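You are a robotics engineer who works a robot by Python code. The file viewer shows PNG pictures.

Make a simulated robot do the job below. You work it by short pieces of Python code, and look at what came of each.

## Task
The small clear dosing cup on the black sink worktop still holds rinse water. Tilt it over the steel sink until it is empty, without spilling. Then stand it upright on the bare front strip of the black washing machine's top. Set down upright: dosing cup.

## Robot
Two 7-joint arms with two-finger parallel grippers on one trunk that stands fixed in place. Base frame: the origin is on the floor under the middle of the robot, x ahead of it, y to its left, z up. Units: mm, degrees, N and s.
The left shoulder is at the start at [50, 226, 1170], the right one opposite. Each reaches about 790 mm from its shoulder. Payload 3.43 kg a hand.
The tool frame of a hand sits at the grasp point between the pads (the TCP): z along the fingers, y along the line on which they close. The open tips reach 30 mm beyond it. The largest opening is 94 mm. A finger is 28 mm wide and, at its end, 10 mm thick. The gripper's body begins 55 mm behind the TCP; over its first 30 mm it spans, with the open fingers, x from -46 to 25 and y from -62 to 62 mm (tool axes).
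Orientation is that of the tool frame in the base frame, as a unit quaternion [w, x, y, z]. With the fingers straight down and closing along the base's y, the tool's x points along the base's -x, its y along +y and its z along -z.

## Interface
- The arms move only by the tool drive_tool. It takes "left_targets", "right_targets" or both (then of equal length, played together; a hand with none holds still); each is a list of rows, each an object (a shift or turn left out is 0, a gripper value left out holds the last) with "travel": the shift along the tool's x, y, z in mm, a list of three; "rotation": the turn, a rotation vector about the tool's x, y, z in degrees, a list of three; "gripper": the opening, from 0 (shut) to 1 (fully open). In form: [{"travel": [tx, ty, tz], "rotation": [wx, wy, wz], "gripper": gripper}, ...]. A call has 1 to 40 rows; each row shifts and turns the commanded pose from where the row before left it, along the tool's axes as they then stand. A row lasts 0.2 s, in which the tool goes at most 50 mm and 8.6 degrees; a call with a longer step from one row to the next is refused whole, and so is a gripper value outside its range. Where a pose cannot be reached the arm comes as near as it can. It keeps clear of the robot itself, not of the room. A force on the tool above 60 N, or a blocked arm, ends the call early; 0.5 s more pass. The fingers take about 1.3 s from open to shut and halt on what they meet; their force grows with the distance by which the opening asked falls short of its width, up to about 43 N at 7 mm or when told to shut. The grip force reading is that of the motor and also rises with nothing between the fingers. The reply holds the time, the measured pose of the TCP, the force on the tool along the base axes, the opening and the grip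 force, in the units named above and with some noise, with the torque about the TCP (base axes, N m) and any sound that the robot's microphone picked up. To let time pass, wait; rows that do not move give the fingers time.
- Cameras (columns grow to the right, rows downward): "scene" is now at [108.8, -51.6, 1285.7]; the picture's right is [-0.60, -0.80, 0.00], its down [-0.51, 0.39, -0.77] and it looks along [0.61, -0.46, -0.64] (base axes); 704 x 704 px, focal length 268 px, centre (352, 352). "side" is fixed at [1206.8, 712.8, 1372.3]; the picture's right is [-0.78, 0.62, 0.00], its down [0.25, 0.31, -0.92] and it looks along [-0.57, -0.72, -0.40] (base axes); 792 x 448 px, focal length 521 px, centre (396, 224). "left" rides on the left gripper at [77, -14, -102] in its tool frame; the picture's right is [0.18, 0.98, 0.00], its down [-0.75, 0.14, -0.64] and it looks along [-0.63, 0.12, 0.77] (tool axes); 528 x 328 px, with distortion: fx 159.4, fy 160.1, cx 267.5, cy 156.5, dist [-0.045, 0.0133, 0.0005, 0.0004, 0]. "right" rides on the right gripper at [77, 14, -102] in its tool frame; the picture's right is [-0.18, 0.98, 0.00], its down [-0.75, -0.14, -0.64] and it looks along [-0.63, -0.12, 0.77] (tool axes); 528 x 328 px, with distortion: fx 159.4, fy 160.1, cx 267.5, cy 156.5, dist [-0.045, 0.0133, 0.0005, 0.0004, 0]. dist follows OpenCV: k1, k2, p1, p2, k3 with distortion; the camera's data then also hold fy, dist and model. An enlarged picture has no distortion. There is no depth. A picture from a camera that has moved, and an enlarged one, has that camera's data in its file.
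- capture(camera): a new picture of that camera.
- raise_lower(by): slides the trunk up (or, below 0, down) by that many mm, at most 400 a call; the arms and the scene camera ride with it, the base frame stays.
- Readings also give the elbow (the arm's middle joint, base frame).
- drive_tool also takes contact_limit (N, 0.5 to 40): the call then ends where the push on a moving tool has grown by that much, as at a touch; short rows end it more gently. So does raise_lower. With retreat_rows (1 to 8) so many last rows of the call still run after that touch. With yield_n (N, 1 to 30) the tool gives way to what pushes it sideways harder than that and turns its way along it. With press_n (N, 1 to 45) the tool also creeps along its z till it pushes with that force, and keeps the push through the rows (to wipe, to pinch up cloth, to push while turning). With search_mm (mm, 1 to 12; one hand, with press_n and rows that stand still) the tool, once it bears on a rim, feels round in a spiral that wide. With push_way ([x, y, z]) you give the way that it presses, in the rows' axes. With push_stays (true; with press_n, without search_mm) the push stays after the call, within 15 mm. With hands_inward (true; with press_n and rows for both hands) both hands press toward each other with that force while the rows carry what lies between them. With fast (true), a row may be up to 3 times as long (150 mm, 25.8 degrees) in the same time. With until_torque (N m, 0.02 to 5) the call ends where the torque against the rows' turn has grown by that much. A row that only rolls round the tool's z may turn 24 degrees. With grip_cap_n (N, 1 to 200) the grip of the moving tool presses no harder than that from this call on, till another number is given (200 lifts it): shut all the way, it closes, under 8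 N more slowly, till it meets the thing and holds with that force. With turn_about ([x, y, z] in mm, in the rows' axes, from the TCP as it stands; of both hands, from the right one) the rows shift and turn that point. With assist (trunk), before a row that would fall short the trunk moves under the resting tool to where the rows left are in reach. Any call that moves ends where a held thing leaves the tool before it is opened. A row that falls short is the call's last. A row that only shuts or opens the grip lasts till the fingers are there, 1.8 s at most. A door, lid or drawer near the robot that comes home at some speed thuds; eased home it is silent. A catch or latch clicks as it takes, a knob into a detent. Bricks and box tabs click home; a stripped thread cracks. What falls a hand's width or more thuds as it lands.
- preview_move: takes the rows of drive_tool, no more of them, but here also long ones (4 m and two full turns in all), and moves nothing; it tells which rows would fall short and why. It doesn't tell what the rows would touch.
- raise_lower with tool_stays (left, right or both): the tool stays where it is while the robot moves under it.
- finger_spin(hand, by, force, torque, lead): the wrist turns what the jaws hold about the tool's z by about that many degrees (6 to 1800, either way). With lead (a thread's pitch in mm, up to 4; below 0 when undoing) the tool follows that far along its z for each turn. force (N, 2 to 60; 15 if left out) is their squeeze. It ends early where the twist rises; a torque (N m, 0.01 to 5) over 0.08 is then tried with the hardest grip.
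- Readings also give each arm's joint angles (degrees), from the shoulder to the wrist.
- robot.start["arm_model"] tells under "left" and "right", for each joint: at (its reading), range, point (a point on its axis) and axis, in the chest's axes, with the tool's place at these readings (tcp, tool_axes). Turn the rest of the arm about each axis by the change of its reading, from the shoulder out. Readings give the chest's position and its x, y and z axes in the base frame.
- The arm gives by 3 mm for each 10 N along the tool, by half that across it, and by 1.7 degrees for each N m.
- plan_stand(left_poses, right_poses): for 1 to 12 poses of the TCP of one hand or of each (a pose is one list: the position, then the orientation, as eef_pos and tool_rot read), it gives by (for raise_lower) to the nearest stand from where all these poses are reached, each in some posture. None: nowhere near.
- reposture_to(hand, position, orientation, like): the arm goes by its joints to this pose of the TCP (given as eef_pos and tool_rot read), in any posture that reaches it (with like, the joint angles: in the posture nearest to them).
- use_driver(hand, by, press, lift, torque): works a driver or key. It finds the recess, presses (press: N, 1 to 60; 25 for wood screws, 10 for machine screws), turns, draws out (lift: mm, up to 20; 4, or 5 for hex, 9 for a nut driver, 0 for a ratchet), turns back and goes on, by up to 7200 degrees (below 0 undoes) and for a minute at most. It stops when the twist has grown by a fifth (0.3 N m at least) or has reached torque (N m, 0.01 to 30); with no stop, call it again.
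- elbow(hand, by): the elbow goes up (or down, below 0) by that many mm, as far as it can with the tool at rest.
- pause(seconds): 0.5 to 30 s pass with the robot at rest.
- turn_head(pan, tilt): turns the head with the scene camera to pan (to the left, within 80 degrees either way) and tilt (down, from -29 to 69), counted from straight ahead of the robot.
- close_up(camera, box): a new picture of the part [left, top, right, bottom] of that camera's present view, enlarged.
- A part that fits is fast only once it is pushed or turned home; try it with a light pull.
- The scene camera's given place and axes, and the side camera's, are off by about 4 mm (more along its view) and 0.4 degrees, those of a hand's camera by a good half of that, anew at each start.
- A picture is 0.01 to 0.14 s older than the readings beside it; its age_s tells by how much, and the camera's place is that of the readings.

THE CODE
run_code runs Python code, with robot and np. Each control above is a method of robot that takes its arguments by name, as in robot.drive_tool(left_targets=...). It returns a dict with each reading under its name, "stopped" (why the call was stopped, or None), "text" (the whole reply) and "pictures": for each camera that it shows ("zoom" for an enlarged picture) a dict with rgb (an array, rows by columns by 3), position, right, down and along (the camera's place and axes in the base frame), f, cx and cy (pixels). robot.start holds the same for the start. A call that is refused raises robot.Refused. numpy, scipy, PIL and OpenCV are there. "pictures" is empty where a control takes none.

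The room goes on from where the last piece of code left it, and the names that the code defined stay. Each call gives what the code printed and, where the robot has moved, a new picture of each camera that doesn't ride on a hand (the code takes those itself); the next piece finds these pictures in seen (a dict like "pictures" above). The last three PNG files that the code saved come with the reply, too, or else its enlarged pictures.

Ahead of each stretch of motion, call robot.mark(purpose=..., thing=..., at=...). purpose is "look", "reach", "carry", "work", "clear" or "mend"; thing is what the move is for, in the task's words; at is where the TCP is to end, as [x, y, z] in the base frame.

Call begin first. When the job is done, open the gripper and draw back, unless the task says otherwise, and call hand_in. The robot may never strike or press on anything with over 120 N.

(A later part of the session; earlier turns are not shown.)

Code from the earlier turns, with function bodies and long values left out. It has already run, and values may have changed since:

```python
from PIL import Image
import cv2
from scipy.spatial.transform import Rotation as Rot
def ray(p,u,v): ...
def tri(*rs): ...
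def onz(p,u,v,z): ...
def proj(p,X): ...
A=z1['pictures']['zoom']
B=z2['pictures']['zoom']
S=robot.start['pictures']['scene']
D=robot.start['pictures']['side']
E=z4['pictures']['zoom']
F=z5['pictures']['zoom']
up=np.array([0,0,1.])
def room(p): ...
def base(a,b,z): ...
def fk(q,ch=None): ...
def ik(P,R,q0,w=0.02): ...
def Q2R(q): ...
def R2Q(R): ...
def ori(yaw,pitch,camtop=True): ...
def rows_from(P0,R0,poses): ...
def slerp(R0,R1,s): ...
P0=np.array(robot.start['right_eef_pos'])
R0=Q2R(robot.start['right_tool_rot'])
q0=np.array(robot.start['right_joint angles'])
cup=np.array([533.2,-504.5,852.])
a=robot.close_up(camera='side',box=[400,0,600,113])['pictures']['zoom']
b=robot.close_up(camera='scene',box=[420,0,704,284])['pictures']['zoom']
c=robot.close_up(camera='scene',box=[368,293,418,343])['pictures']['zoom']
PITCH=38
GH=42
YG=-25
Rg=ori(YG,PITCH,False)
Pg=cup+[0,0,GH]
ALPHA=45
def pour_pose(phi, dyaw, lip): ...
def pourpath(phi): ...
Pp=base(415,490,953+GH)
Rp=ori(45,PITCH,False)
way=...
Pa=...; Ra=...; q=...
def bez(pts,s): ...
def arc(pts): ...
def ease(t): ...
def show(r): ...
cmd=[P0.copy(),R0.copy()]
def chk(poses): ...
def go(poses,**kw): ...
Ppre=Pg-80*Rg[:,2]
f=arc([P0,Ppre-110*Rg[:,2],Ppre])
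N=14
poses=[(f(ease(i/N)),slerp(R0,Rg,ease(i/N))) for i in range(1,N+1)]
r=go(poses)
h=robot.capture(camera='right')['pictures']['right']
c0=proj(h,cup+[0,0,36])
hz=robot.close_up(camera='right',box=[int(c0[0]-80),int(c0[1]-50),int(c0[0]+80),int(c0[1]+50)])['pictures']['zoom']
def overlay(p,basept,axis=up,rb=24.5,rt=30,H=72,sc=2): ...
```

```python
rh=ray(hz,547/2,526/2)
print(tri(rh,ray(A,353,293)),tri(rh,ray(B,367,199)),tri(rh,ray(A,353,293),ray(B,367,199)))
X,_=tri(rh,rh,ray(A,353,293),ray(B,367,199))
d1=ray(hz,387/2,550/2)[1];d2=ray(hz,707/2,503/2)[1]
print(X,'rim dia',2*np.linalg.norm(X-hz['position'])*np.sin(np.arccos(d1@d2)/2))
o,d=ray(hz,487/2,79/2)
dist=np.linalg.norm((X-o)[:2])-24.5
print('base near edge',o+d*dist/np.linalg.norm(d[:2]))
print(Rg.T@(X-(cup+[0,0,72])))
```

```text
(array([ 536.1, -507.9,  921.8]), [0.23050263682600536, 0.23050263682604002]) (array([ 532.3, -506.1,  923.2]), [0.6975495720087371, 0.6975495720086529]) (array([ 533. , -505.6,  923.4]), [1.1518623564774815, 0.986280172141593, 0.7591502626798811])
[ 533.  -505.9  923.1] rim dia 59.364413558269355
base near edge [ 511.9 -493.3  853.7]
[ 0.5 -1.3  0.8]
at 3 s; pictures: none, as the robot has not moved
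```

```python
Pg=np.array([533.0,-506.6,893.5]);Ps=cmd[0].copy();N=6
poses=[(Ps+(Pg-Ps)*ease(i/N),Rg) for i in range(1,N+1)]+[(Pg,Rg,0.0)]
robot.mark(purpose='reach',thing='dosing cup',at=[float(v) for v in Pg])
r=go(poses,grip_cap_n=15)
print(r['text'])
rg=r
def handpic(name,box=[170,85,370,209]):
    p=robot.close_up(camera='right',box=box)['pictures']['zoom']
    Image.fromarray(p['rgb']).resize((1056,656),Image.LANCZOS).save(name);return p
hg=handpic('hg.png')
sg=robot.close_up(camera='side',box=[253,134,385,226])['pictures']['zoom'];Image.fromarray(sg['rgb']).save('sg.png')
```

```text
7 rows; max step 20.2 0.0
every row is in reach
t 7.7 stopped None P [ 535.7 -507.2  893.8] room [737.4  20.2 893.8] F [0.2, -0.2, -0.6] T [0.01, -0.03, 0.0] w 62.6 g 12.3
q [32.3, 71.3, -47.9, 92.6, -154.9, 44.5, -112.8] elbow [122.7, -509.6, 1083.8] chest [0.4, -0.3, 1169.5]
err [ 2.7 -0.6  0.3] [-0.  -0.1  0.2]
t: 7.7
left_eef_pos: [346.3, -2.0, 1221.8]
left_tool_rot: [0.0, 0.0, 1.0, 0.0]
left_ft_force: [0.8, 0.1, -0.9]
left_ft_torque: [0.0, 0.03, -0.02]
left_grip_width: 94.2
left_grasp_force: 0.0
left_joint angles: [125.0, 14.0, -84.9, 91.7, 125.0, -101.2, 82.8]
left_elbow: [296.0, 280.6, 1341.6]
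right_eef_pos: [535.7, -507.2, 893.8]
right_tool_rot: [0.429, 0.193, 0.878, -0.094]
right_ft_force: [0.2, -0.2, -0.6]
right_ft_torque: [0.01, -0.03, 0.0]
right_grip_width: 62.6
right_grasp_force: 12.3
right_joint angles: [32.3, 71.3, -47.9, 92.6, -154.9, 44.5, -112.8]
right_elbow: [122.7, -509.6, 1083.8]
right joints allow a turn about the tool's z of: [330.0, -70.0]
trunk travel left (down, up): [-198.0, 69.0]
chest position: [0.4, -0.3, 1169.5]
chest axes: [[1.0, 0.0, 0.0], [0.0, 1.0, 0.0], [0.0, 0.0, 1.0]]
head pan, tilt: [-36.9, 39.9]
at 8 s; pictures: scene, side, hg.png, sg.png
```

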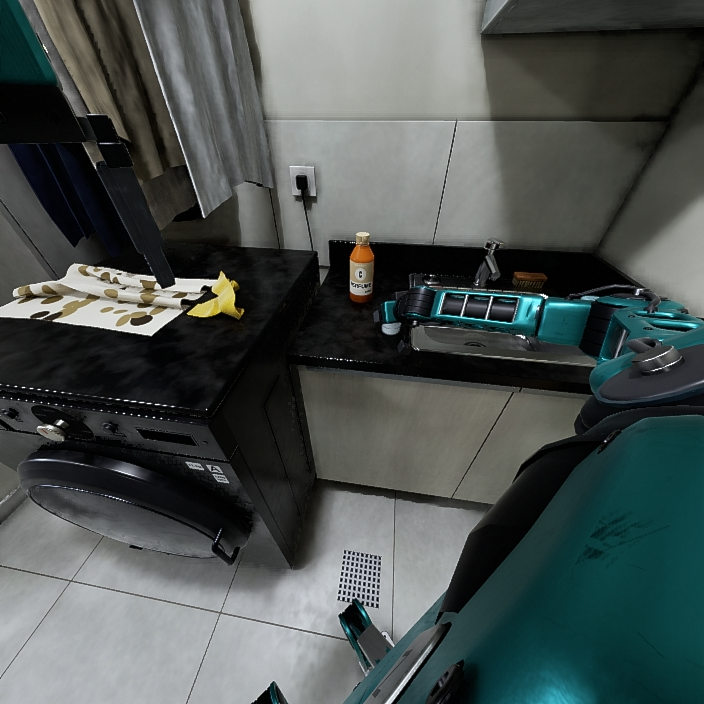

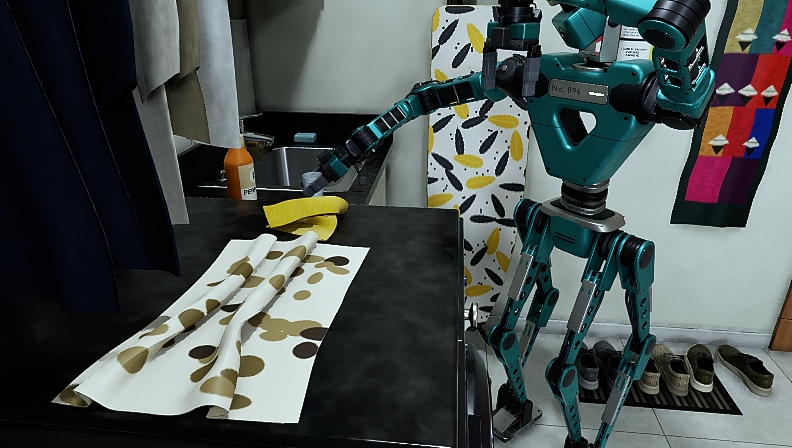

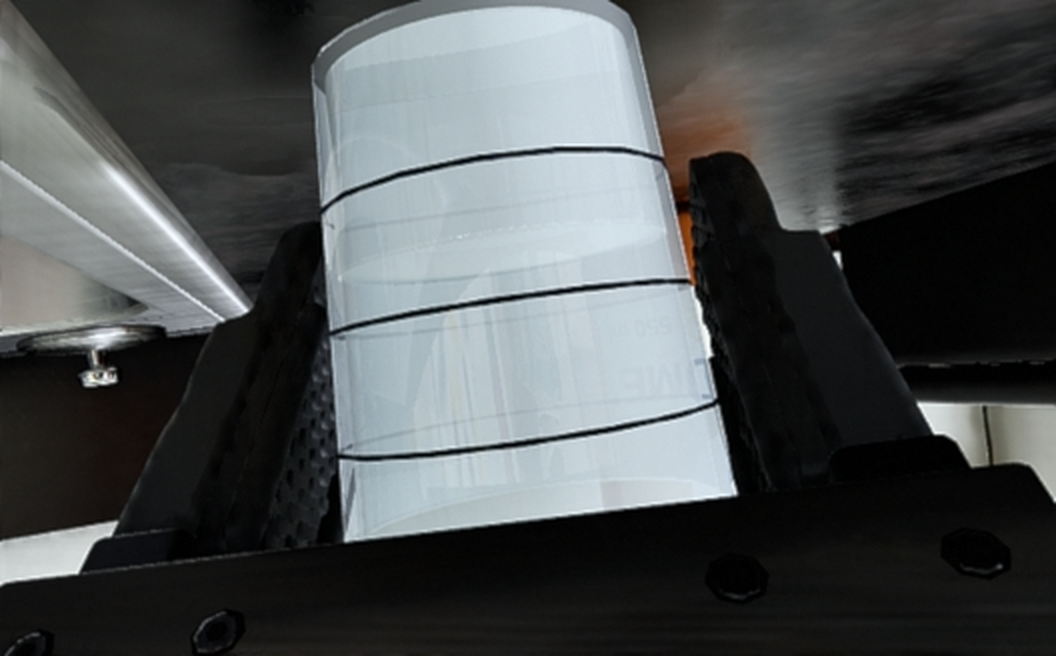

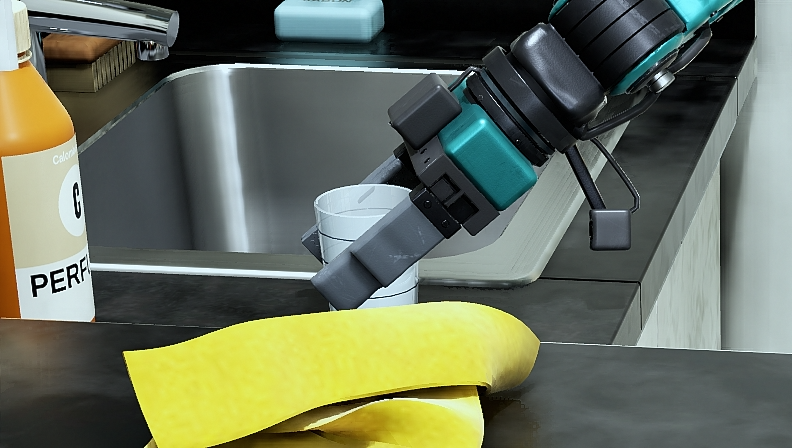

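```python
c=robot.capture(camera='right');print(c['text'])
GH=41;HC=70
def pour_pose(phi,dyaw,lip):
    Ru=ori(dyaw+(90-ALPHA),PITCH,False)
    d=np.array([np.cos(np.radians(dyaw)),np.sin(np.radians(dyaw)),0]);T=Rot.from_rotvec(np.cross(up,d)*np.radians(phi)).as_matrix()
    return lip-T@(30*d+(HC-GH)*up),T@Ru
for ALPHA,y0,y1 in [(45,-80,-160),(50,-75,-155),(40,-85,-160)]:
    def pourpath(phi):
        return pour_pose(phi,y0+(y1-y0)*phi/120,base(820,-215,955-62*np.sin(np.pi/2*min(1,phi/100))))
    q=np.array(rg['right_joint angles']);Pa,Ra=cmd
    way=[pourpath(f) for f in range(0,121,20)]
    for P,R in way:
        for s in np.linspace(0,1,8)[1:]: q,e=ik(Pa+(P-Pa)*s,slerp(Ra,R,s),q)
        Pa,Ra=P,R;pts=fk(q)[2];z=R[:,2]
        body=[P+R@np.array([x,y,zz]) for x in(-46,25) for y in(-62,62) for zz in(-55,-100)]+[P+R@np.array([113,14,-117])]
        print(room(P),'head %.0f pitch %.0f'%(np.degrees(np.arctan2(z[1],z[0])),-np.degrees(np.arcsin(z[2]))),q,round(e,1),'low',round(min(b[2] for b in body)),'wr',room(pts[5]))
    print(robot.preview_move(right_targets=rows_from(cmd[0],cmd[1],way))['text'])
p=handpic('hg2.png',[150,70,390,219])
```

```text
taken
[ 795.4 -197.8  926. ] head -35 pitch 38 [  21.6   95.4  -52.8   81.1 -137.    18.3 -110.9] 0.0 low 909 wr [ 647.9 -223.8 1042.9]
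[ 794.7 -186.5  918.9] head -33 pitch 50 [  24.7   90.4  -45.7   74.6 -102.9   32.7 -129.2] 0.0 low 931 wr [ 676.  -212.5 1064.9]
[ 800.2 -178.4  915.6] head -20 pitch 56 [  28.9   84.6  -41.5   64.4  -86.6   42.9 -129.5] 0.0 low 925 wr [ 704.2 -223.4 1073.3]
[ 809.6 -176.3  916.3] head -5 pitch 52 [  28.9   81.1  -37.6   54.8  -70.5   45.4 -126.7] 0.0 low 921 wr [ 719.8 -250.3 1066.5]
[ 819.  -181.2  920.5] head -1 pitch 41 [  20.    80.5  -31.7   50.5  -48.    40.  -125.9] 0.0 low 900 wr [ 716.  -281.  1045.1]
[ 824.7 -192.1  927.6] head -5 pitch 26 [  -3.3   80.2  -14.5   53.3  -15.3   29.2 -135.5] 0.0 low 883 wr [ 694.  -301.5 1011.6]
[ 824.3 -205.8  933.5] head -14 pitch 10 [ -16.7   66.3   13.1   59.2   -4.4   20.3 -146. ] 0.0 low 870 wr [ 663.1 -300.9  966.7]
every row is in reach
[ 794. -200.  926.] head -35 pitch 38 [  21.2   95.9  -53.2   81.3 -137.7   17.8 -109.7] 0.0 low 909 wr [ 646.5 -226.  1042.9]
[ 792.3 -188.8  918.9] head -33 pitch 52 [  24.4   90.4  -44.8   74.5 -102.2   34.7 -130.7] 0.0 low 934 wr [ 676.9 -212.3 1068. ]
[ 797.1 -180.2  915.6] head -19 pitch 59 [  30.2   83.3  -39.9   62.7  -87.9   48.3 -131.6] 0.0 low 930 wr [ 709.7 -222.5 1078.9]
[ 806.3 -177.3  916.3] head -0 pitch 56 [  33.1   78.   -35.4   50.1  -75.3   54.7 -128.9] 0.0 low 927 wr [ 730.8 -251.5 1074.1]
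[ 816.1 -181.5  920.5] head 6 pitch 45 [  28.2   75.6  -28.6   42.1  -58.7   53.6 -125.8] 0.0 low 905 wr [ 731.5 -287.2 1053.8]
[ 822.7 -191.8  927.6] head 3 pitch 29 [   9.8   75.2  -14.5   43.5  -35.1   44.7 -125.9] 0.0 low 887 wr [ 711.4 -314.8 1020.3]
[ 823.5 -205.5  933.5] head -6 pitch 12 [  -9.4   67.1    9.9   50.7  -18.8   33.8 -131.9] 0.0 low 874 wr [ 678.8 -321.6  974.4]
every row is in reach
[ 797.  -195.7  926. ] head -35 pitch 38 [  21.9   94.8  -52.5   80.7 -136.2   18.8 -112.1] 0.0 low 909 wr [ 649.5 -221.7 1042.9]
[ 796.8 -184.8  918.9] head -31 pitch 49 [  24.7   90.5  -46.6   74.6 -102.4   30.1 -129.2] 0.0 low 929 wr [ 675.1 -214.6 1061.7]
[ 802.4 -177.3  915.6] head -19 pitch 53 [  27.6   86.   -43.2   65.6  -83.6   37.3 -130.5] 0.0 low 920 wr [ 699.  -227.  1067.1]
[ 811.3 -175.8  916.3] head -8 pitch 48 [  25.9   83.4  -40.1   57.8  -64.2   37.6 -129.5] 0.0 low 915 wr [ 710.8 -252.5 1058.2]
[ 820.  -181.2  920.5] head -4 pitch 37 [  16.    83.3  -34.7   54.6  -36.5   31.4 -133.5] 0.0 low 895 wr [ 705.3 -279.7 1035.7]
[ 825.1 -192.2  927.6] head -9 pitch 23 [  -8.9   81.7  -14.1   56.8    2.3   23.4 -151.8] 0.0 low 878 wr [ 684.5 -296.1 1002.1]
[ 824.3 -205.8  933.5] head -18 pitch 8 [ -17.5   65.4   12.8   61.2   10.4   17.3 -163.7] 0.0 low 866 wr [ 657.2 -292.8  958.4]
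every row is in reach
at 8 s; pictures: scene, side, hg2.png
```

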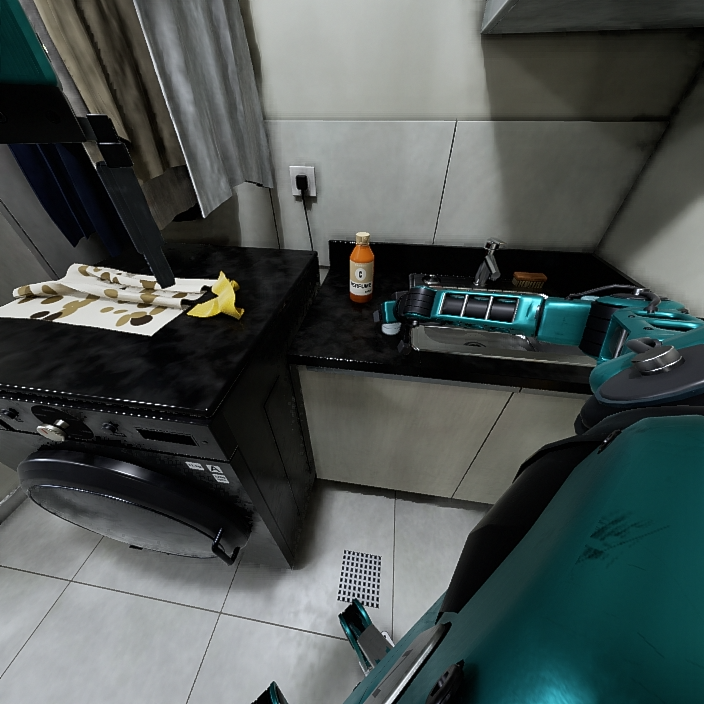

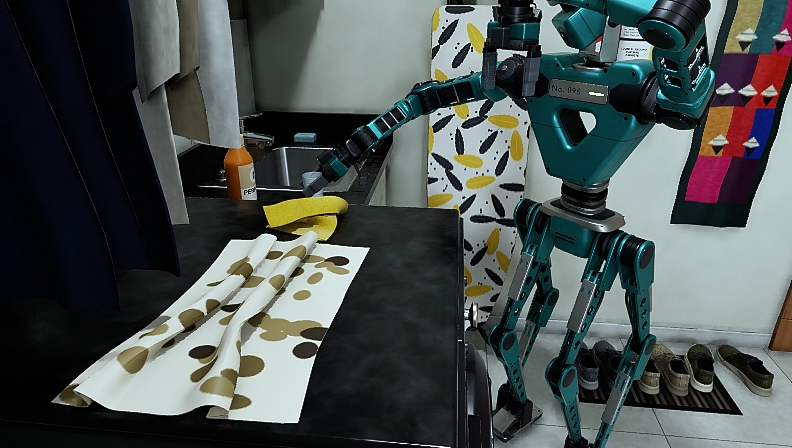

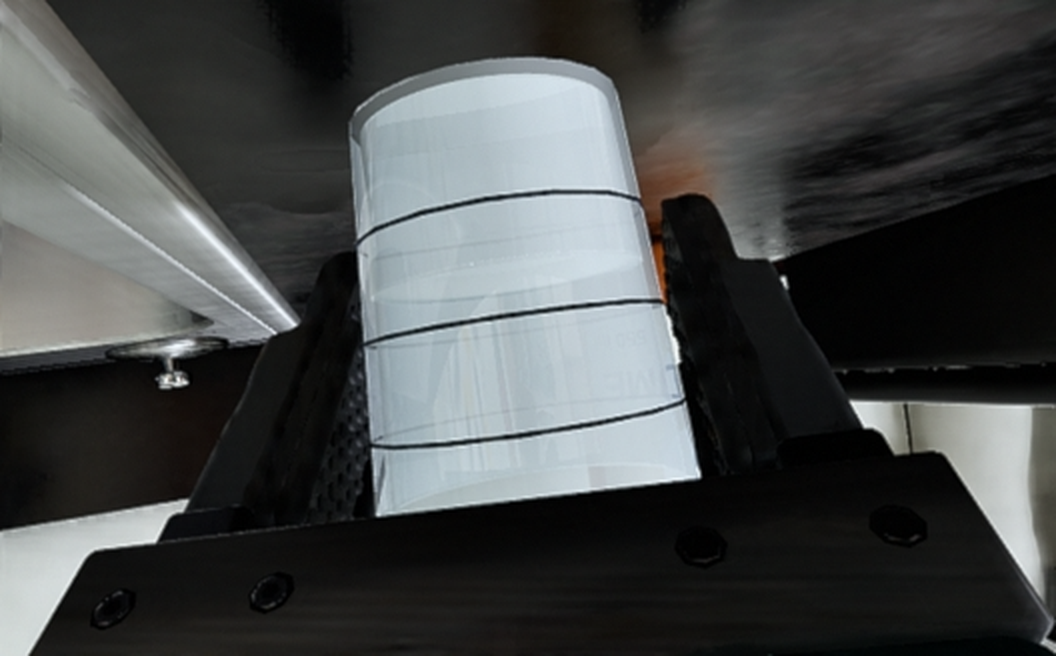

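```python
r=robot.pause(seconds=0.5);show(r);rg2=r
p=handpic('hg3.png',[150,70,390,219])
```

```text
t 8.2 stopped None P [ 535.7 -507.2  893.8] room [737.4  20.2 893.8] F [-0.5, -0.1, -0.5] T [-0.01, -0.01, 0.0] w 62.6 g 12.6
q [32.3, 71.3, -47.9, 92.6, -154.9, 44.5, -112.8] elbow [122.7, -509.6, 1083.8] chest [0.4, -0.3, 1169.5]
err [ 2.7 -0.6  0.3] [-0.  -0.1  0.2]
at 8 s; pictures: scene, side, hg3.png
```

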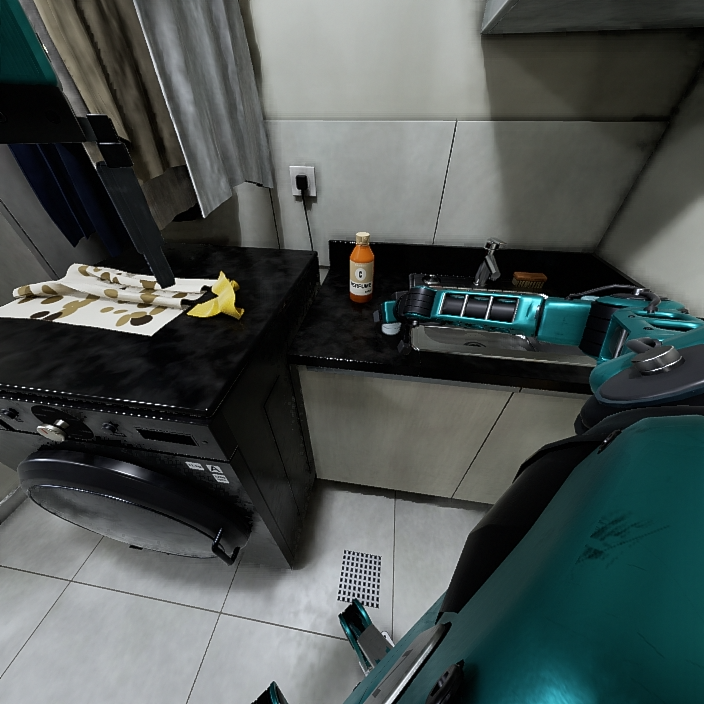

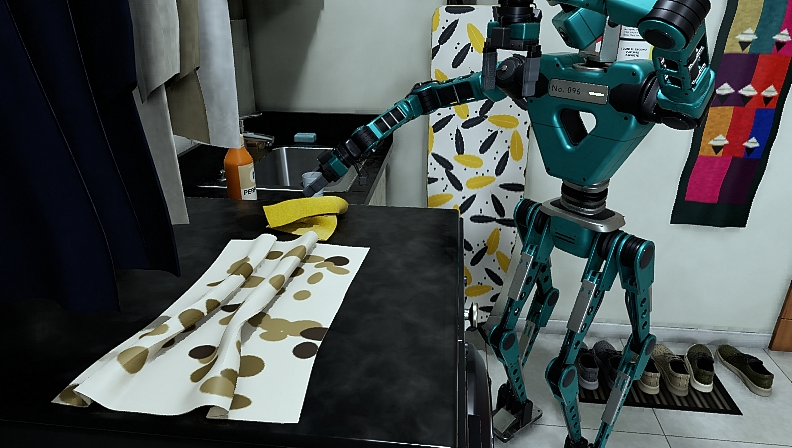

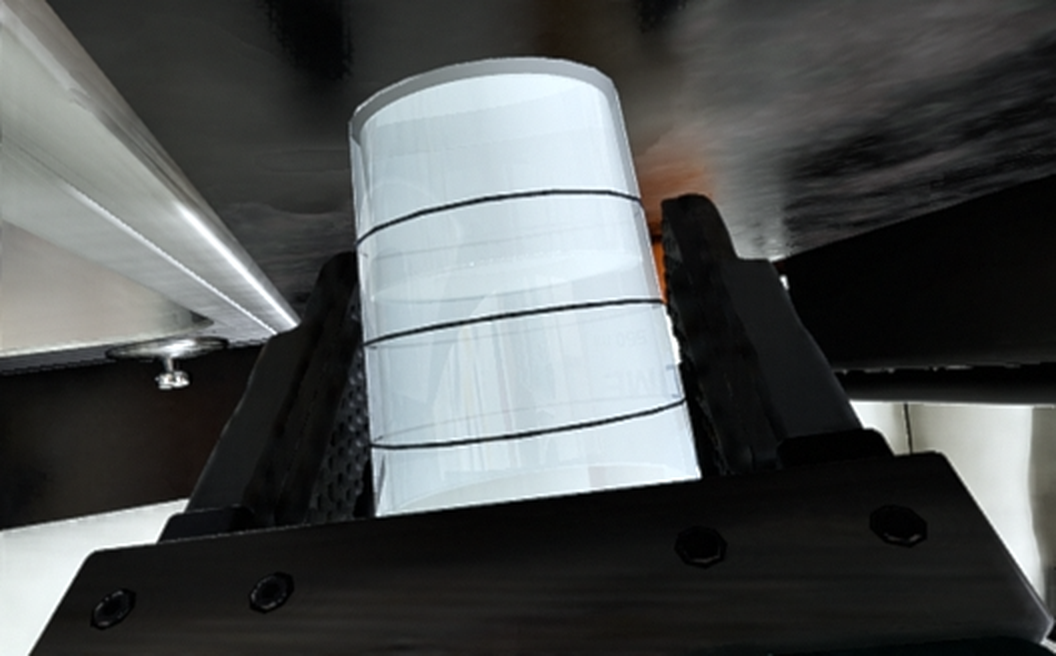

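```python
ALPHA=48
def pourpath(phi):
    return pour_pose(phi,-74-82*phi/120,base(822,-215,960-60*np.sin(np.pi/2*min(1,phi/100))))
P1,R1=pourpath(0)
f=arc([Pg,Pg+[0,0,50],Pg+(P1-Pg)*0.25+[0,0,35],P1]);N=15
poses=[(f(ease(i/N)),slerp(Rg,R1,ease((i-2)/(N-2)))) for i in range(1,N+1)]
for P,R in poses: print(room(P))
robot.mark(purpose='carry',thing='dosing cup',at=[float(v) for v in P1])
r=go(poses)
p=handpic('h1.png',[150,70,390,219])
sg=robot.close_up(camera='side',box=[240,110,400,200])['pictures']['zoom'];Image.fromarray(sg['rgb']).save('sg.png')
```

```text
[735.1  18.6 896.2]
[735.4  17.6 904.2]
[736.8  12.6 916.1]
[740.5  -0.7 926.5]
[745.9 -20.2 932.3]
[752.2 -43.  934.7]
[759.  -67.6 935.4]
[766.  -92.8 935.2]
[ 772.8 -117.4  934.4]
[ 779.1 -140.3  933.6]
[ 784.8 -160.7  932.7]
[ 789.4 -177.5  932. ]
[ 792.9 -190.1  931.4]
[ 795.  -197.8  931.1]
[ 795.8 -200.5  931. ]
15 rows; max step 26.1 0.8
every row is in reach
t 11.5 stopped None P [ 421.9 -704.3  933.1] room [ 796.3 -199.7  933.1] F [-0.5, 0.5, -0.3] T [-0.02, 0.01, 0.01] w 62.6 g 11.9
q [20.5, 96.5, -52.6, 80.1, -130.3, 14.4, -118.6] elbow [55.1, -530.6, 1192.5] chest [0.4, -0.4, 1169.5]
err [1.  0.1 2.1] [-0.1 -0.1  0.2]
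at 12 s; pictures: scene, side, h1.png, sg.png
```

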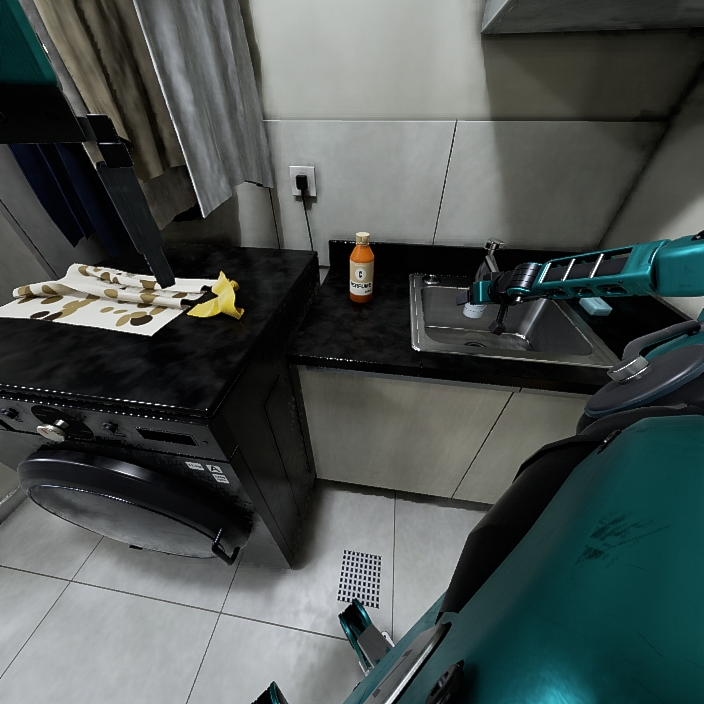

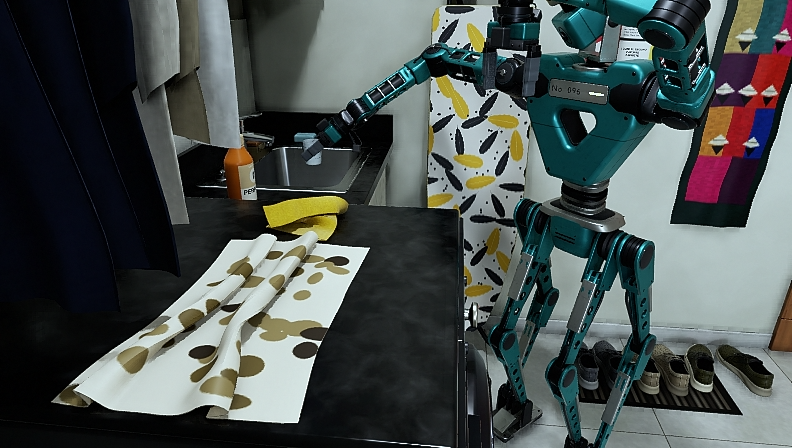

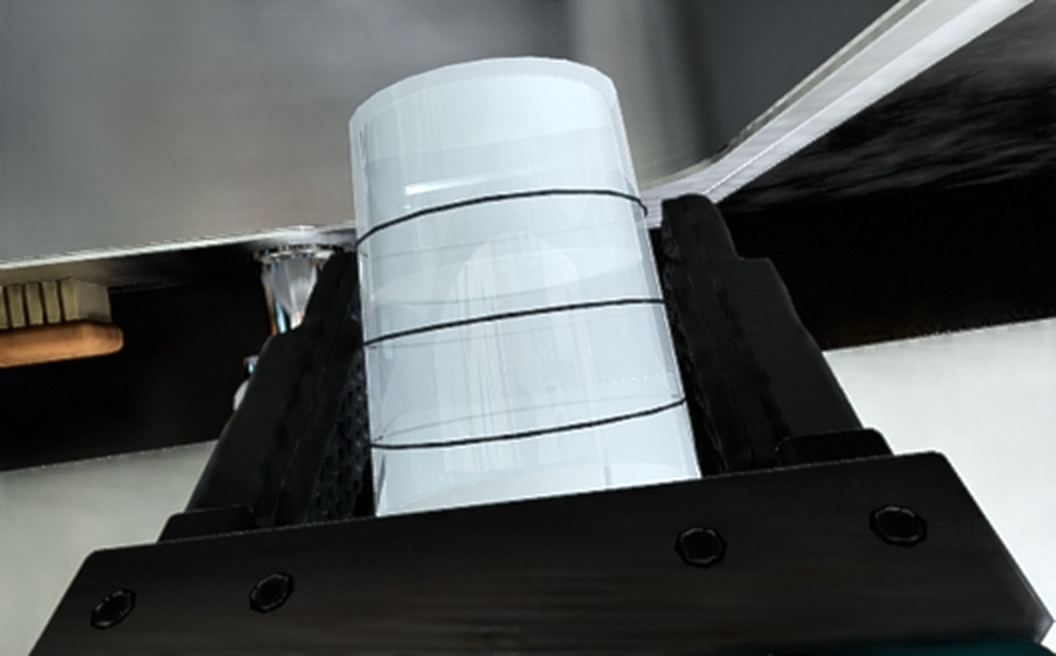

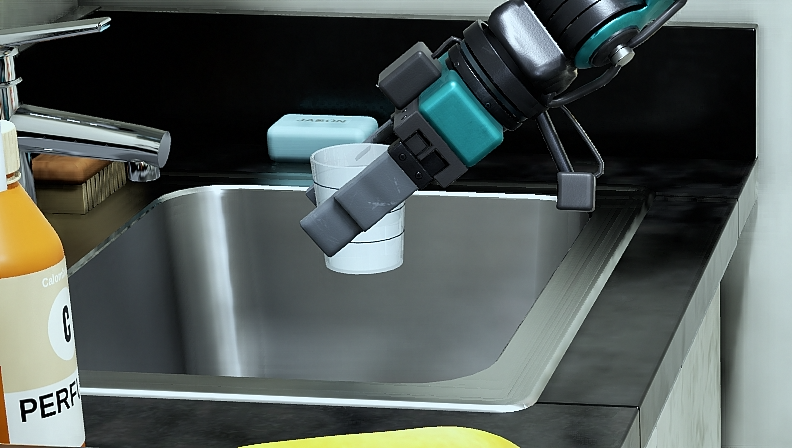

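```python
v=np.interp(np.arange(38),[0,2,8,13,27,32,35,37],[1.5,5,5,2.3,2.3,4,3.5,1.0]);phis=np.cumsum(v);phis*=118/phis[-1];print(phis)
poses=[pourpath(f) for f in phis];poses+=[poses[-1]]*2
robot.mark(purpose='work',thing='dosing cup',at=[float(v) for v in poses[-1][0]])
r=go(poses)
print([l for l in r['text'].split('\n') if 'sound' in l.lower() or 'hear' in l.lower()], list(r.keys()))
p=handpic('h1.png',[150,70,390,219])
sg=robot.close_up(camera='side',box=[240,110,400,200])['pictures']['zoom'];Image.fromarray(sg['rgb']).save('sg.png')
sc=robot.close_up(camera='scene',box=[405,230,565,390])['pictures']['zoom'];Image.fromarray(sc['rgb']).save('sc.png')
```

```text
[  1.5   4.7   9.6  14.5  19.5  24.4  29.3  34.3  39.2  43.6  47.4  50.8
  53.6  55.8  58.1  60.4  62.6  64.9  67.2  69.4  71.7  74.   76.3  78.5
  80.8  83.1  85.3  87.6  90.2  93.1  96.4 100.  104.  107.7 111.3 114.8
 117.  118. ]
40 rows; max step 3.4 6.0
every row is in reach
t 19.6 stopped None P [ 440.2 -728.5  941.2] room [ 826.4 -203.9  941.2] F [-0.2, -0.8, -0.3] T [0.01, 0.05, 0.01] w 62.2 g 12.8
q [-11.4, 69.2, 8.6, 52.7, -14.8, 30.5, -134.9] elbow [48.6, -509.7, 1063.9] chest [0.4, -0.4, 1169.4]
err [ 0.6 -0.2  1.1] [-0.3 -0.2 -0.1]
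[] ['stopped', 'text', 't', 'left_eef_pos', 'left_tool_rot', 'left_ft_force', 'left_mean force', 'left_ft_torque', 'left_grip_width', 'left_grasp_force', 'left_joint angles', 'left_elbow', 'right_eef_pos', 'right_tool_rot', 'right_ft_force', 'right_mean force', 'right_ft_torque', 'right_grip_width', 'right_grasp_force', 'right_joint angles', 'right_elbow', "right joints allow a turn about the tool's z of", 'trunk travel left (down, up)', 'chest position', 'chest axes', 'head pan, tilt', 'pictures']
at 20 s; pictures: scene, side, h1.png, sg.png, sc.png
```

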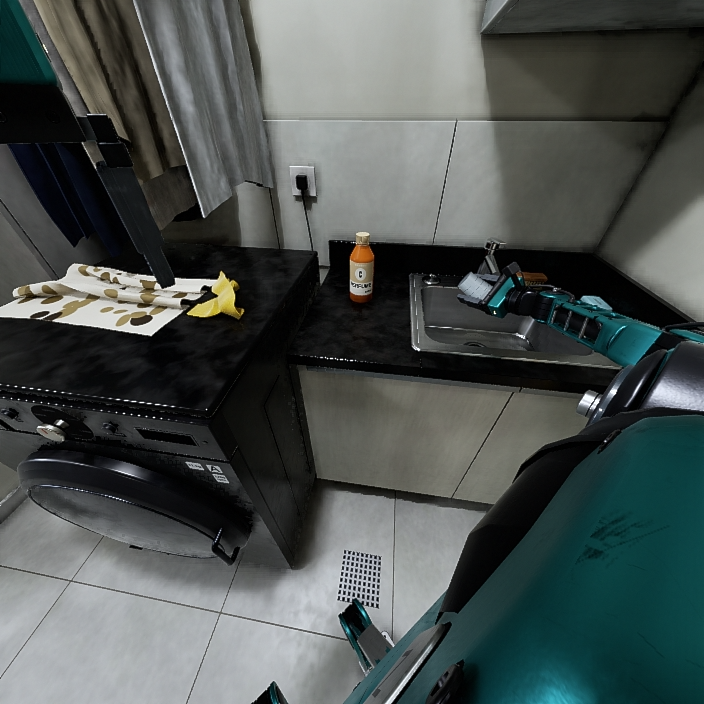

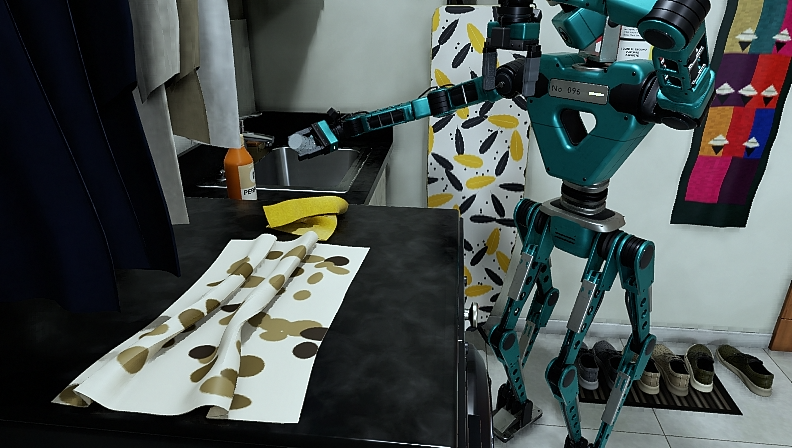

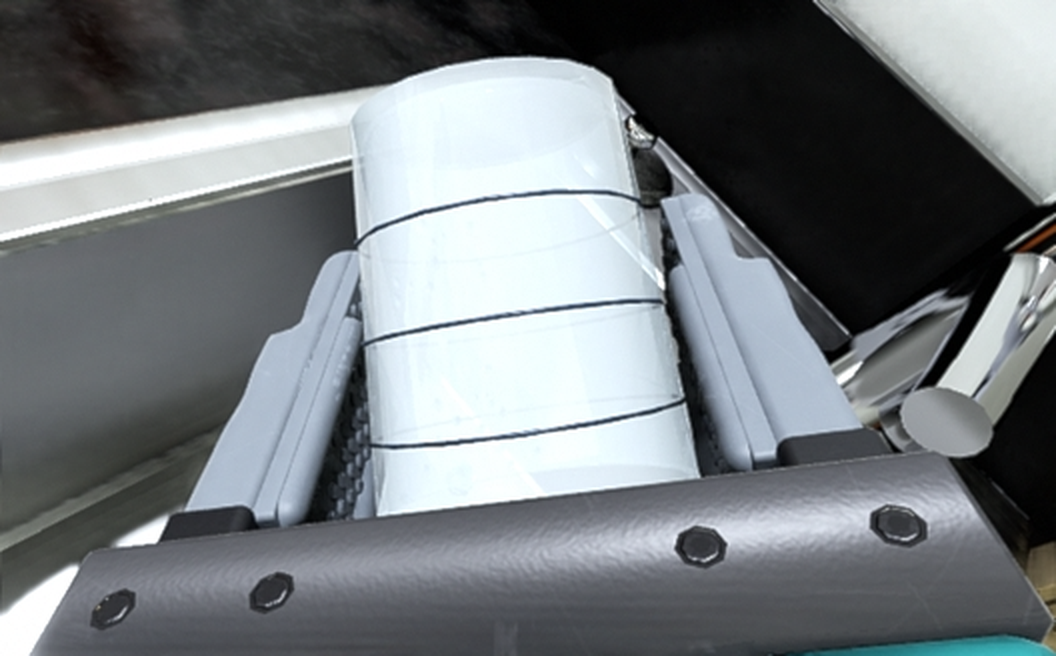

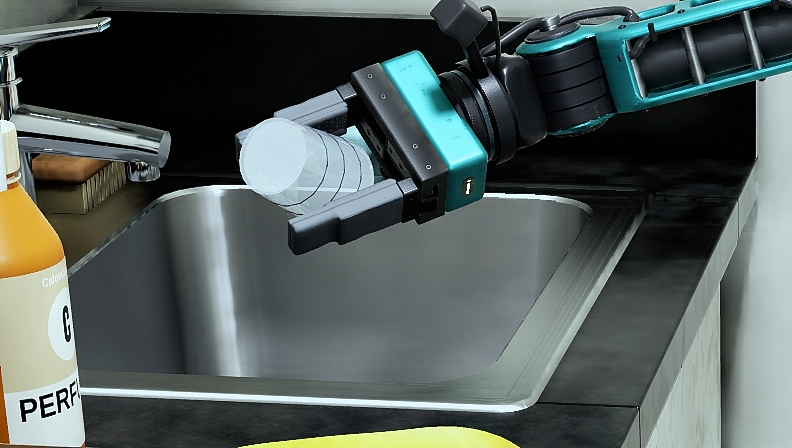

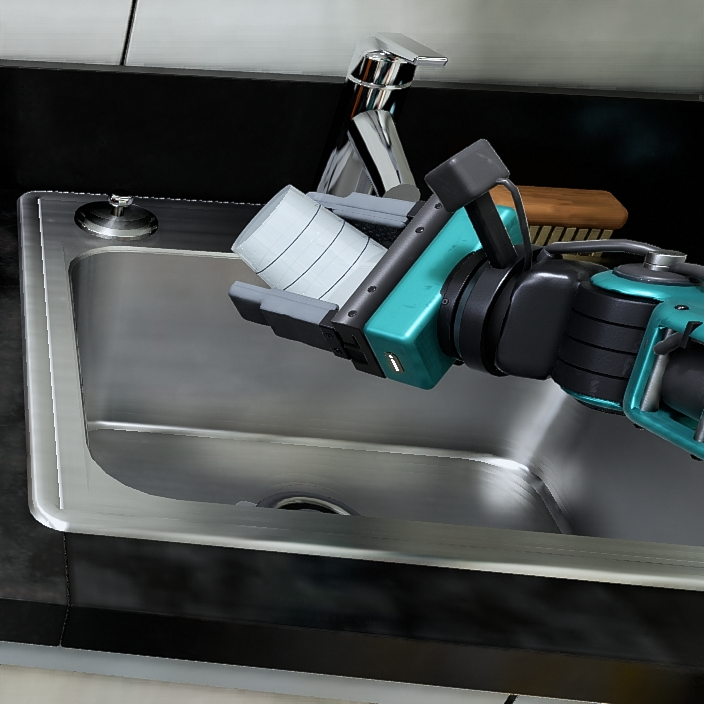

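```python
r=robot.pause(seconds=1.0);show(r);qn=np.array(r['right_joint angles'])
def segd(a0,a1,b0,b1):
    s=np.linspace(0,1,30)[:,None];X=a0+(a1-a0)*s;Y=b0+(b1-b0)*s
    return np.linalg.norm(X[:,None]-Y[None],axis=2).min()
LF=[(np.array([346,y,1192.]),np.array([346,y,1400.])) for y in(-54,50)]
def carry(head,a_,b_,N=36):
    Pp=base(a_,b_,953+GH+22);Pu,Ru=pourpath(0)
    f=arc([Pu,Pu+base(-40,120,70),base(a_+110,b_-260,1065),Pp+base(0,-20,45),Pp])
    out=[]
    for i in range(1,N+1):
        phi=118*(1-np.interp(i,np.arange(21),np.r_[0,np.cumsum(w:=np.interp(np.arange(20),[0,2,15,19],[.3,1,1,.15]))/w.sum()]))
        P,R=pourpath(phi);s=ease((i-15)/(N-15))
        Rz=Rot.from_euler('z',(head+32)*s,degrees=True).as_matrix()
        out.append((P-Pu+f(s),Rz@R))
    return out
for head,a_,b_ in [(25,418,480),(35,418,480)]:
    poses=carry(head,a_,b_);q=qn.copy()
    for i,(P,R) in enumerate(poses):
        q,e=ik(P,R,q);pts=fk(q)[2]
        dm=min(segd(u,v,*l) for u,v in[(pts[1],pts[3]),(pts[3],pts[5]),(pts[5],P)] for l in LF)
        if i>14 and i%2: print(i,room(P),q,round(e,1),'elb',pts[3],'dleft',round(dm))
    chk(poses)
```

```text
t 20.6 stopped None P [ 440.3 -728.4  941.5] room [ 826.4 -203.7  941.5] F [0.7, -0.5, -0.3] T [-0.02, -0.02, 0.01] w 62.2 g 12.4
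q [-11.3, 69.3, 8.6, 52.7, -14.8, 30.6, -134.9] elbow [48.6, -509.7, 1063.9] chest [0.4, -0.3, 1169.4]
err [ 0.7 -0.1  1.4] [-0.3 -0.2 -0.1]
15 [ 792.5 -189.2  928.4] [  20.5   93.7  -45.1   77.5 -104.1   27.1 -134.5] 0.0 elb [  61.6 -530.  1179.6] dleft 343
17 [ 781.2 -165.3  946.5] [  21.5   97.5  -48.8   86.  -122.9   21.2 -123.5] 0.0 elb [  53.5 -529.1 1197.4] dleft 343
19 [ 752.6 -111.2  970.1] [  25.    99.2  -48.8   96.8 -134.3   24.8 -116.9] 0.0 elb [  48.1 -528.3 1205.3] dleft 343
21 [706.8 -33.4 993.7] [  27.8   95.9  -43.2  108.1 -135.6   35.9 -118.8] 0.0 elb [  55.  -529.5 1191.7] dleft 343
23 [ 649.8   59.6 1015.2] [  35.1   82.9  -38.9  116.7 -137.    52.9 -125. ] 0.0 elb [  91.7 -525.9 1137.5] dleft 343
25 [ 588.2  160.1 1032.1] [  46.7   63.6  -42.7  119.1 -141.    69.  -130. ] 0.0 elb [ 167.8 -491.9 1079. ] dleft 251
27 [ 529.1  259.7 1042.7] [  56.    44.8  -49.6  114.  -145.3   76.7 -132.8] 0.0 elb [ 245.2 -429.3 1053.6] dleft 170
29 [ 478.5  349.8 1045.7] [  61.9   29.2  -55.1  103.3 -147.9   76.3 -135.7] 0.0 elb [ 296.9 -359.6 1050.9] dleft 124
31 [ 441.5  421.8 1040.7] [  65.4   17.3  -58.6   90.5 -148.6   71.5 -139.4] 0.0 elb [ 323.2 -299.8 1056.2] dleft 122
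33 [ 421.5  467.5 1027.7] [  66.9    9.8  -60.5   79.8 -148.5   65.7 -142.9] 0.0 elb [ 332.3 -260.6 1059.7] dleft 130
35 [ 418.  480. 1016.] [  66.6    7.9  -61.2   76.1 -148.4   62.8 -144.4] 0.0 elb [ 332.6 -250.5 1057.8] dleft 136
36 rows; max step 59.9 8.7
every row is in reach
15 [ 792.5 -189.2  928.4] [  20.5   93.7  -45.1   77.5 -104.    27.1 -134.7] 0.0 elb [  61.6 -530.  1179.6] dleft 343
17 [ 781.2 -165.3  946.5] [  21.3   97.6  -48.8   85.8 -121.9   20.6 -124.8] 0.0 elb [  53.4 -529.  1197.8] dleft 343
19 [ 752.6 -111.2  970.1] [  24.7   99.5  -48.9   96.4 -132.5   23.2 -119.2] 0.0 elb [  47.6 -528.1 1206.8] dleft 343
21 [706.8 -33.4 993.7] [  27.1   96.8  -43.2  107.4 -133.1   32.7 -122.2] 0.0 elb [  53.2 -529.2 1195.7] dleft 343
23 [ 649.8   59.6 1015.2] [  33.8   84.6  -38.2  115.8 -133.2   48.3 -129.8] 0.0 elb [  86.2 -527.2 1144. ] dleft 343
25 [ 588.2  160.1 1032.1] [  45.6   65.6  -41.5  118.2 -136.2   63.6 -136.1] 0.0 elb [ 159.  -497.2 1083.8] dleft 265
27 [ 529.1  259.7 1042.7] [  55.2   47.2  -48.2  113.3 -139.4   70.9 -140.2] 0.0 elb [ 236.5 -438.6 1056.1] dleft 187
29 [ 478.5  349.8 1045.7] [  61.4   31.6  -53.7  102.7 -140.8   70.4 -144.6] 0.0 elb [ 290.5 -371.6 1051.8] dleft 141
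31 [ 441.5  421.8 1040.7] [  65.1   19.7  -57.2   89.9 -140.2   65.8 -150.2] 0.0 elb [ 319.5 -312.6 1056.4] dleft 137
33 [ 421.5  467.5 1027.7] [  66.7   12.1  -59.1   79.  -138.8   60.3 -155.6] 0.0 elb [ 330.6 -272.9 1059.9] dleft 143
35 [ 418.  480. 1016.] [  66.5   10.1  -59.7   75.1 -138.1   57.5 -158.2] 0.0 elb [ 331.5 -262.4 1058.2] dleft 149
36 rows; max step 59.9 8.7
every row is in reach
at 21 s; pictures: scene, side
```

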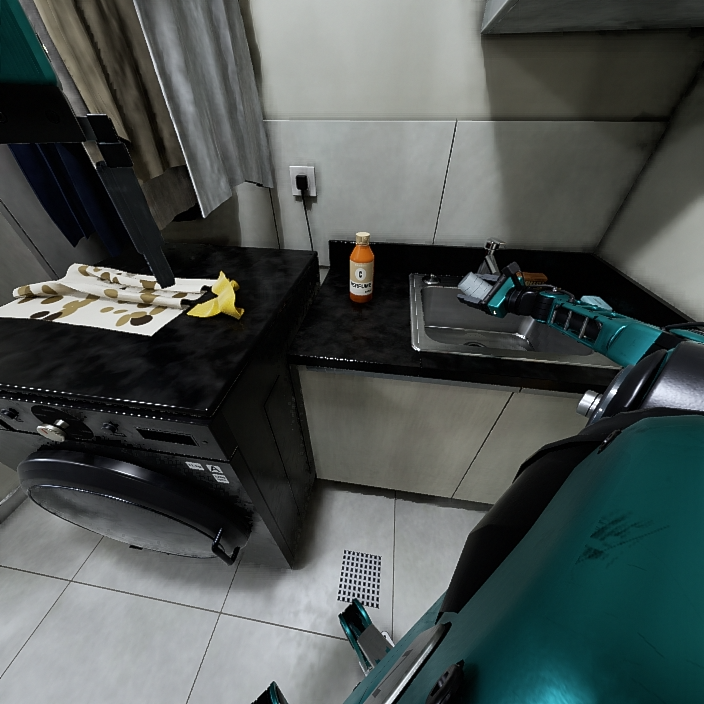

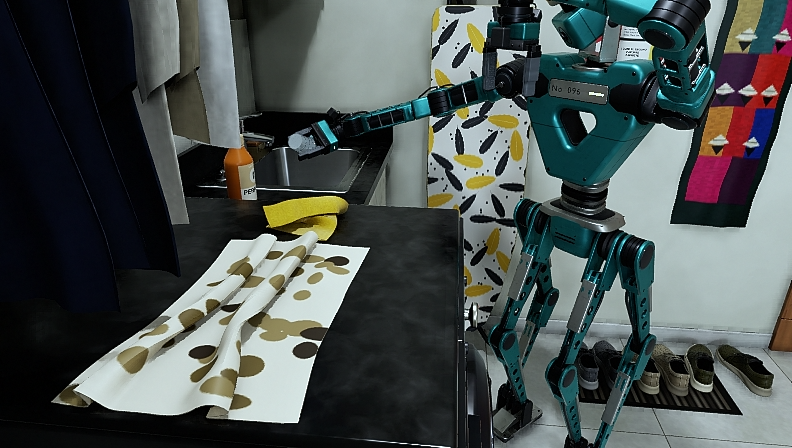

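```python
def prof(n,r0,r1):
    t=np.arange(n)+.5;w=np.minimum(1,np.minimum(np.sin(np.pi/2*np.minimum(1,t/r0)),np.sin(np.pi/2*np.minimum(1,(n-t)/r1))))
    return np.cumsum(w)/w.sum()
head,a_,b_=35,418,480
Pp=base(a_,b_,953+GH+14);Pu,Ru=pourpath(0)
f=arc([Pu,Pu+base(-40,120,70),base(a_+110,b_-260,1060),Pp+base(0,-10,50),Pp])
ph=np.r_[118*(1-prof(21,3,5)),np.zeros(19)];ss=np.r_[np.zeros(16),prof(24,6,10)]
poses=[]
for phi,s in zip(ph,ss):
    P,R=pourpath(max(phi,0));poses.append((P-Pu+f(s),Rot.from_euler('z',(head+32)*s,degrees=True).as_matrix()@R))
for i in range(16,40,3):print(round(ph[i]),room(poses[i][0]))
robot.mark(purpose='carry',thing='dosing cup',at=[float(v) for v in base(a_,b_,953+GH)])
r=go(poses)
p=handpic('h1.png',[150,70,390,219])
sg=robot.close_up(camera='side',box=[330,160,510,262])['pictures']['zoom'];Image.fromarray(sg['rgb']).save('sg.png')
c0=proj(S,Pp)
sc=robot.close_up(camera='scene',box=[int(c0[0]-70),int(c0[1]-60),int(c0[0]+70),int(c0[1]+80)])['pictures']['zoom'];Image.fromarray(sc['rgb']).save('sc.png')
```

```text
14 [ 792.1 -187.5  928.6]
1 [ 762.6 -129.2  962.5]
0 [700.4 -22.4 995.2]
0 [ 632.6   88.8 1018.3]
0 [ 565.   201.3 1033.9]
0 [ 500.   314.6 1041.3]
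0 [ 447.8  413.2 1037.2]
0 [ 420.4  472.6 1018.9]
40 rows; max step 44.1 8.1
every row is in reach
t 28.9 stopped None P [ 635.9   43.4 1006.9] room [ 419.   480.3 1006.9] F [0.8, 0.9, -0.3] T [-0.02, 0.04, -0.02] w 62.2 g 12.7
q [69.2, 12.2, -66.4, 74.8, -135.5, 53.1, -154.5] elbow [334.2, -270.8, 1068.3] chest [0.4, -0.4, 1169.4]
err [ 0.9 -0.4 -1.1] [-0.  -0.3  0. ]
at 29 s; pictures: scene, side, h1.png, sg.png, sc.png
```

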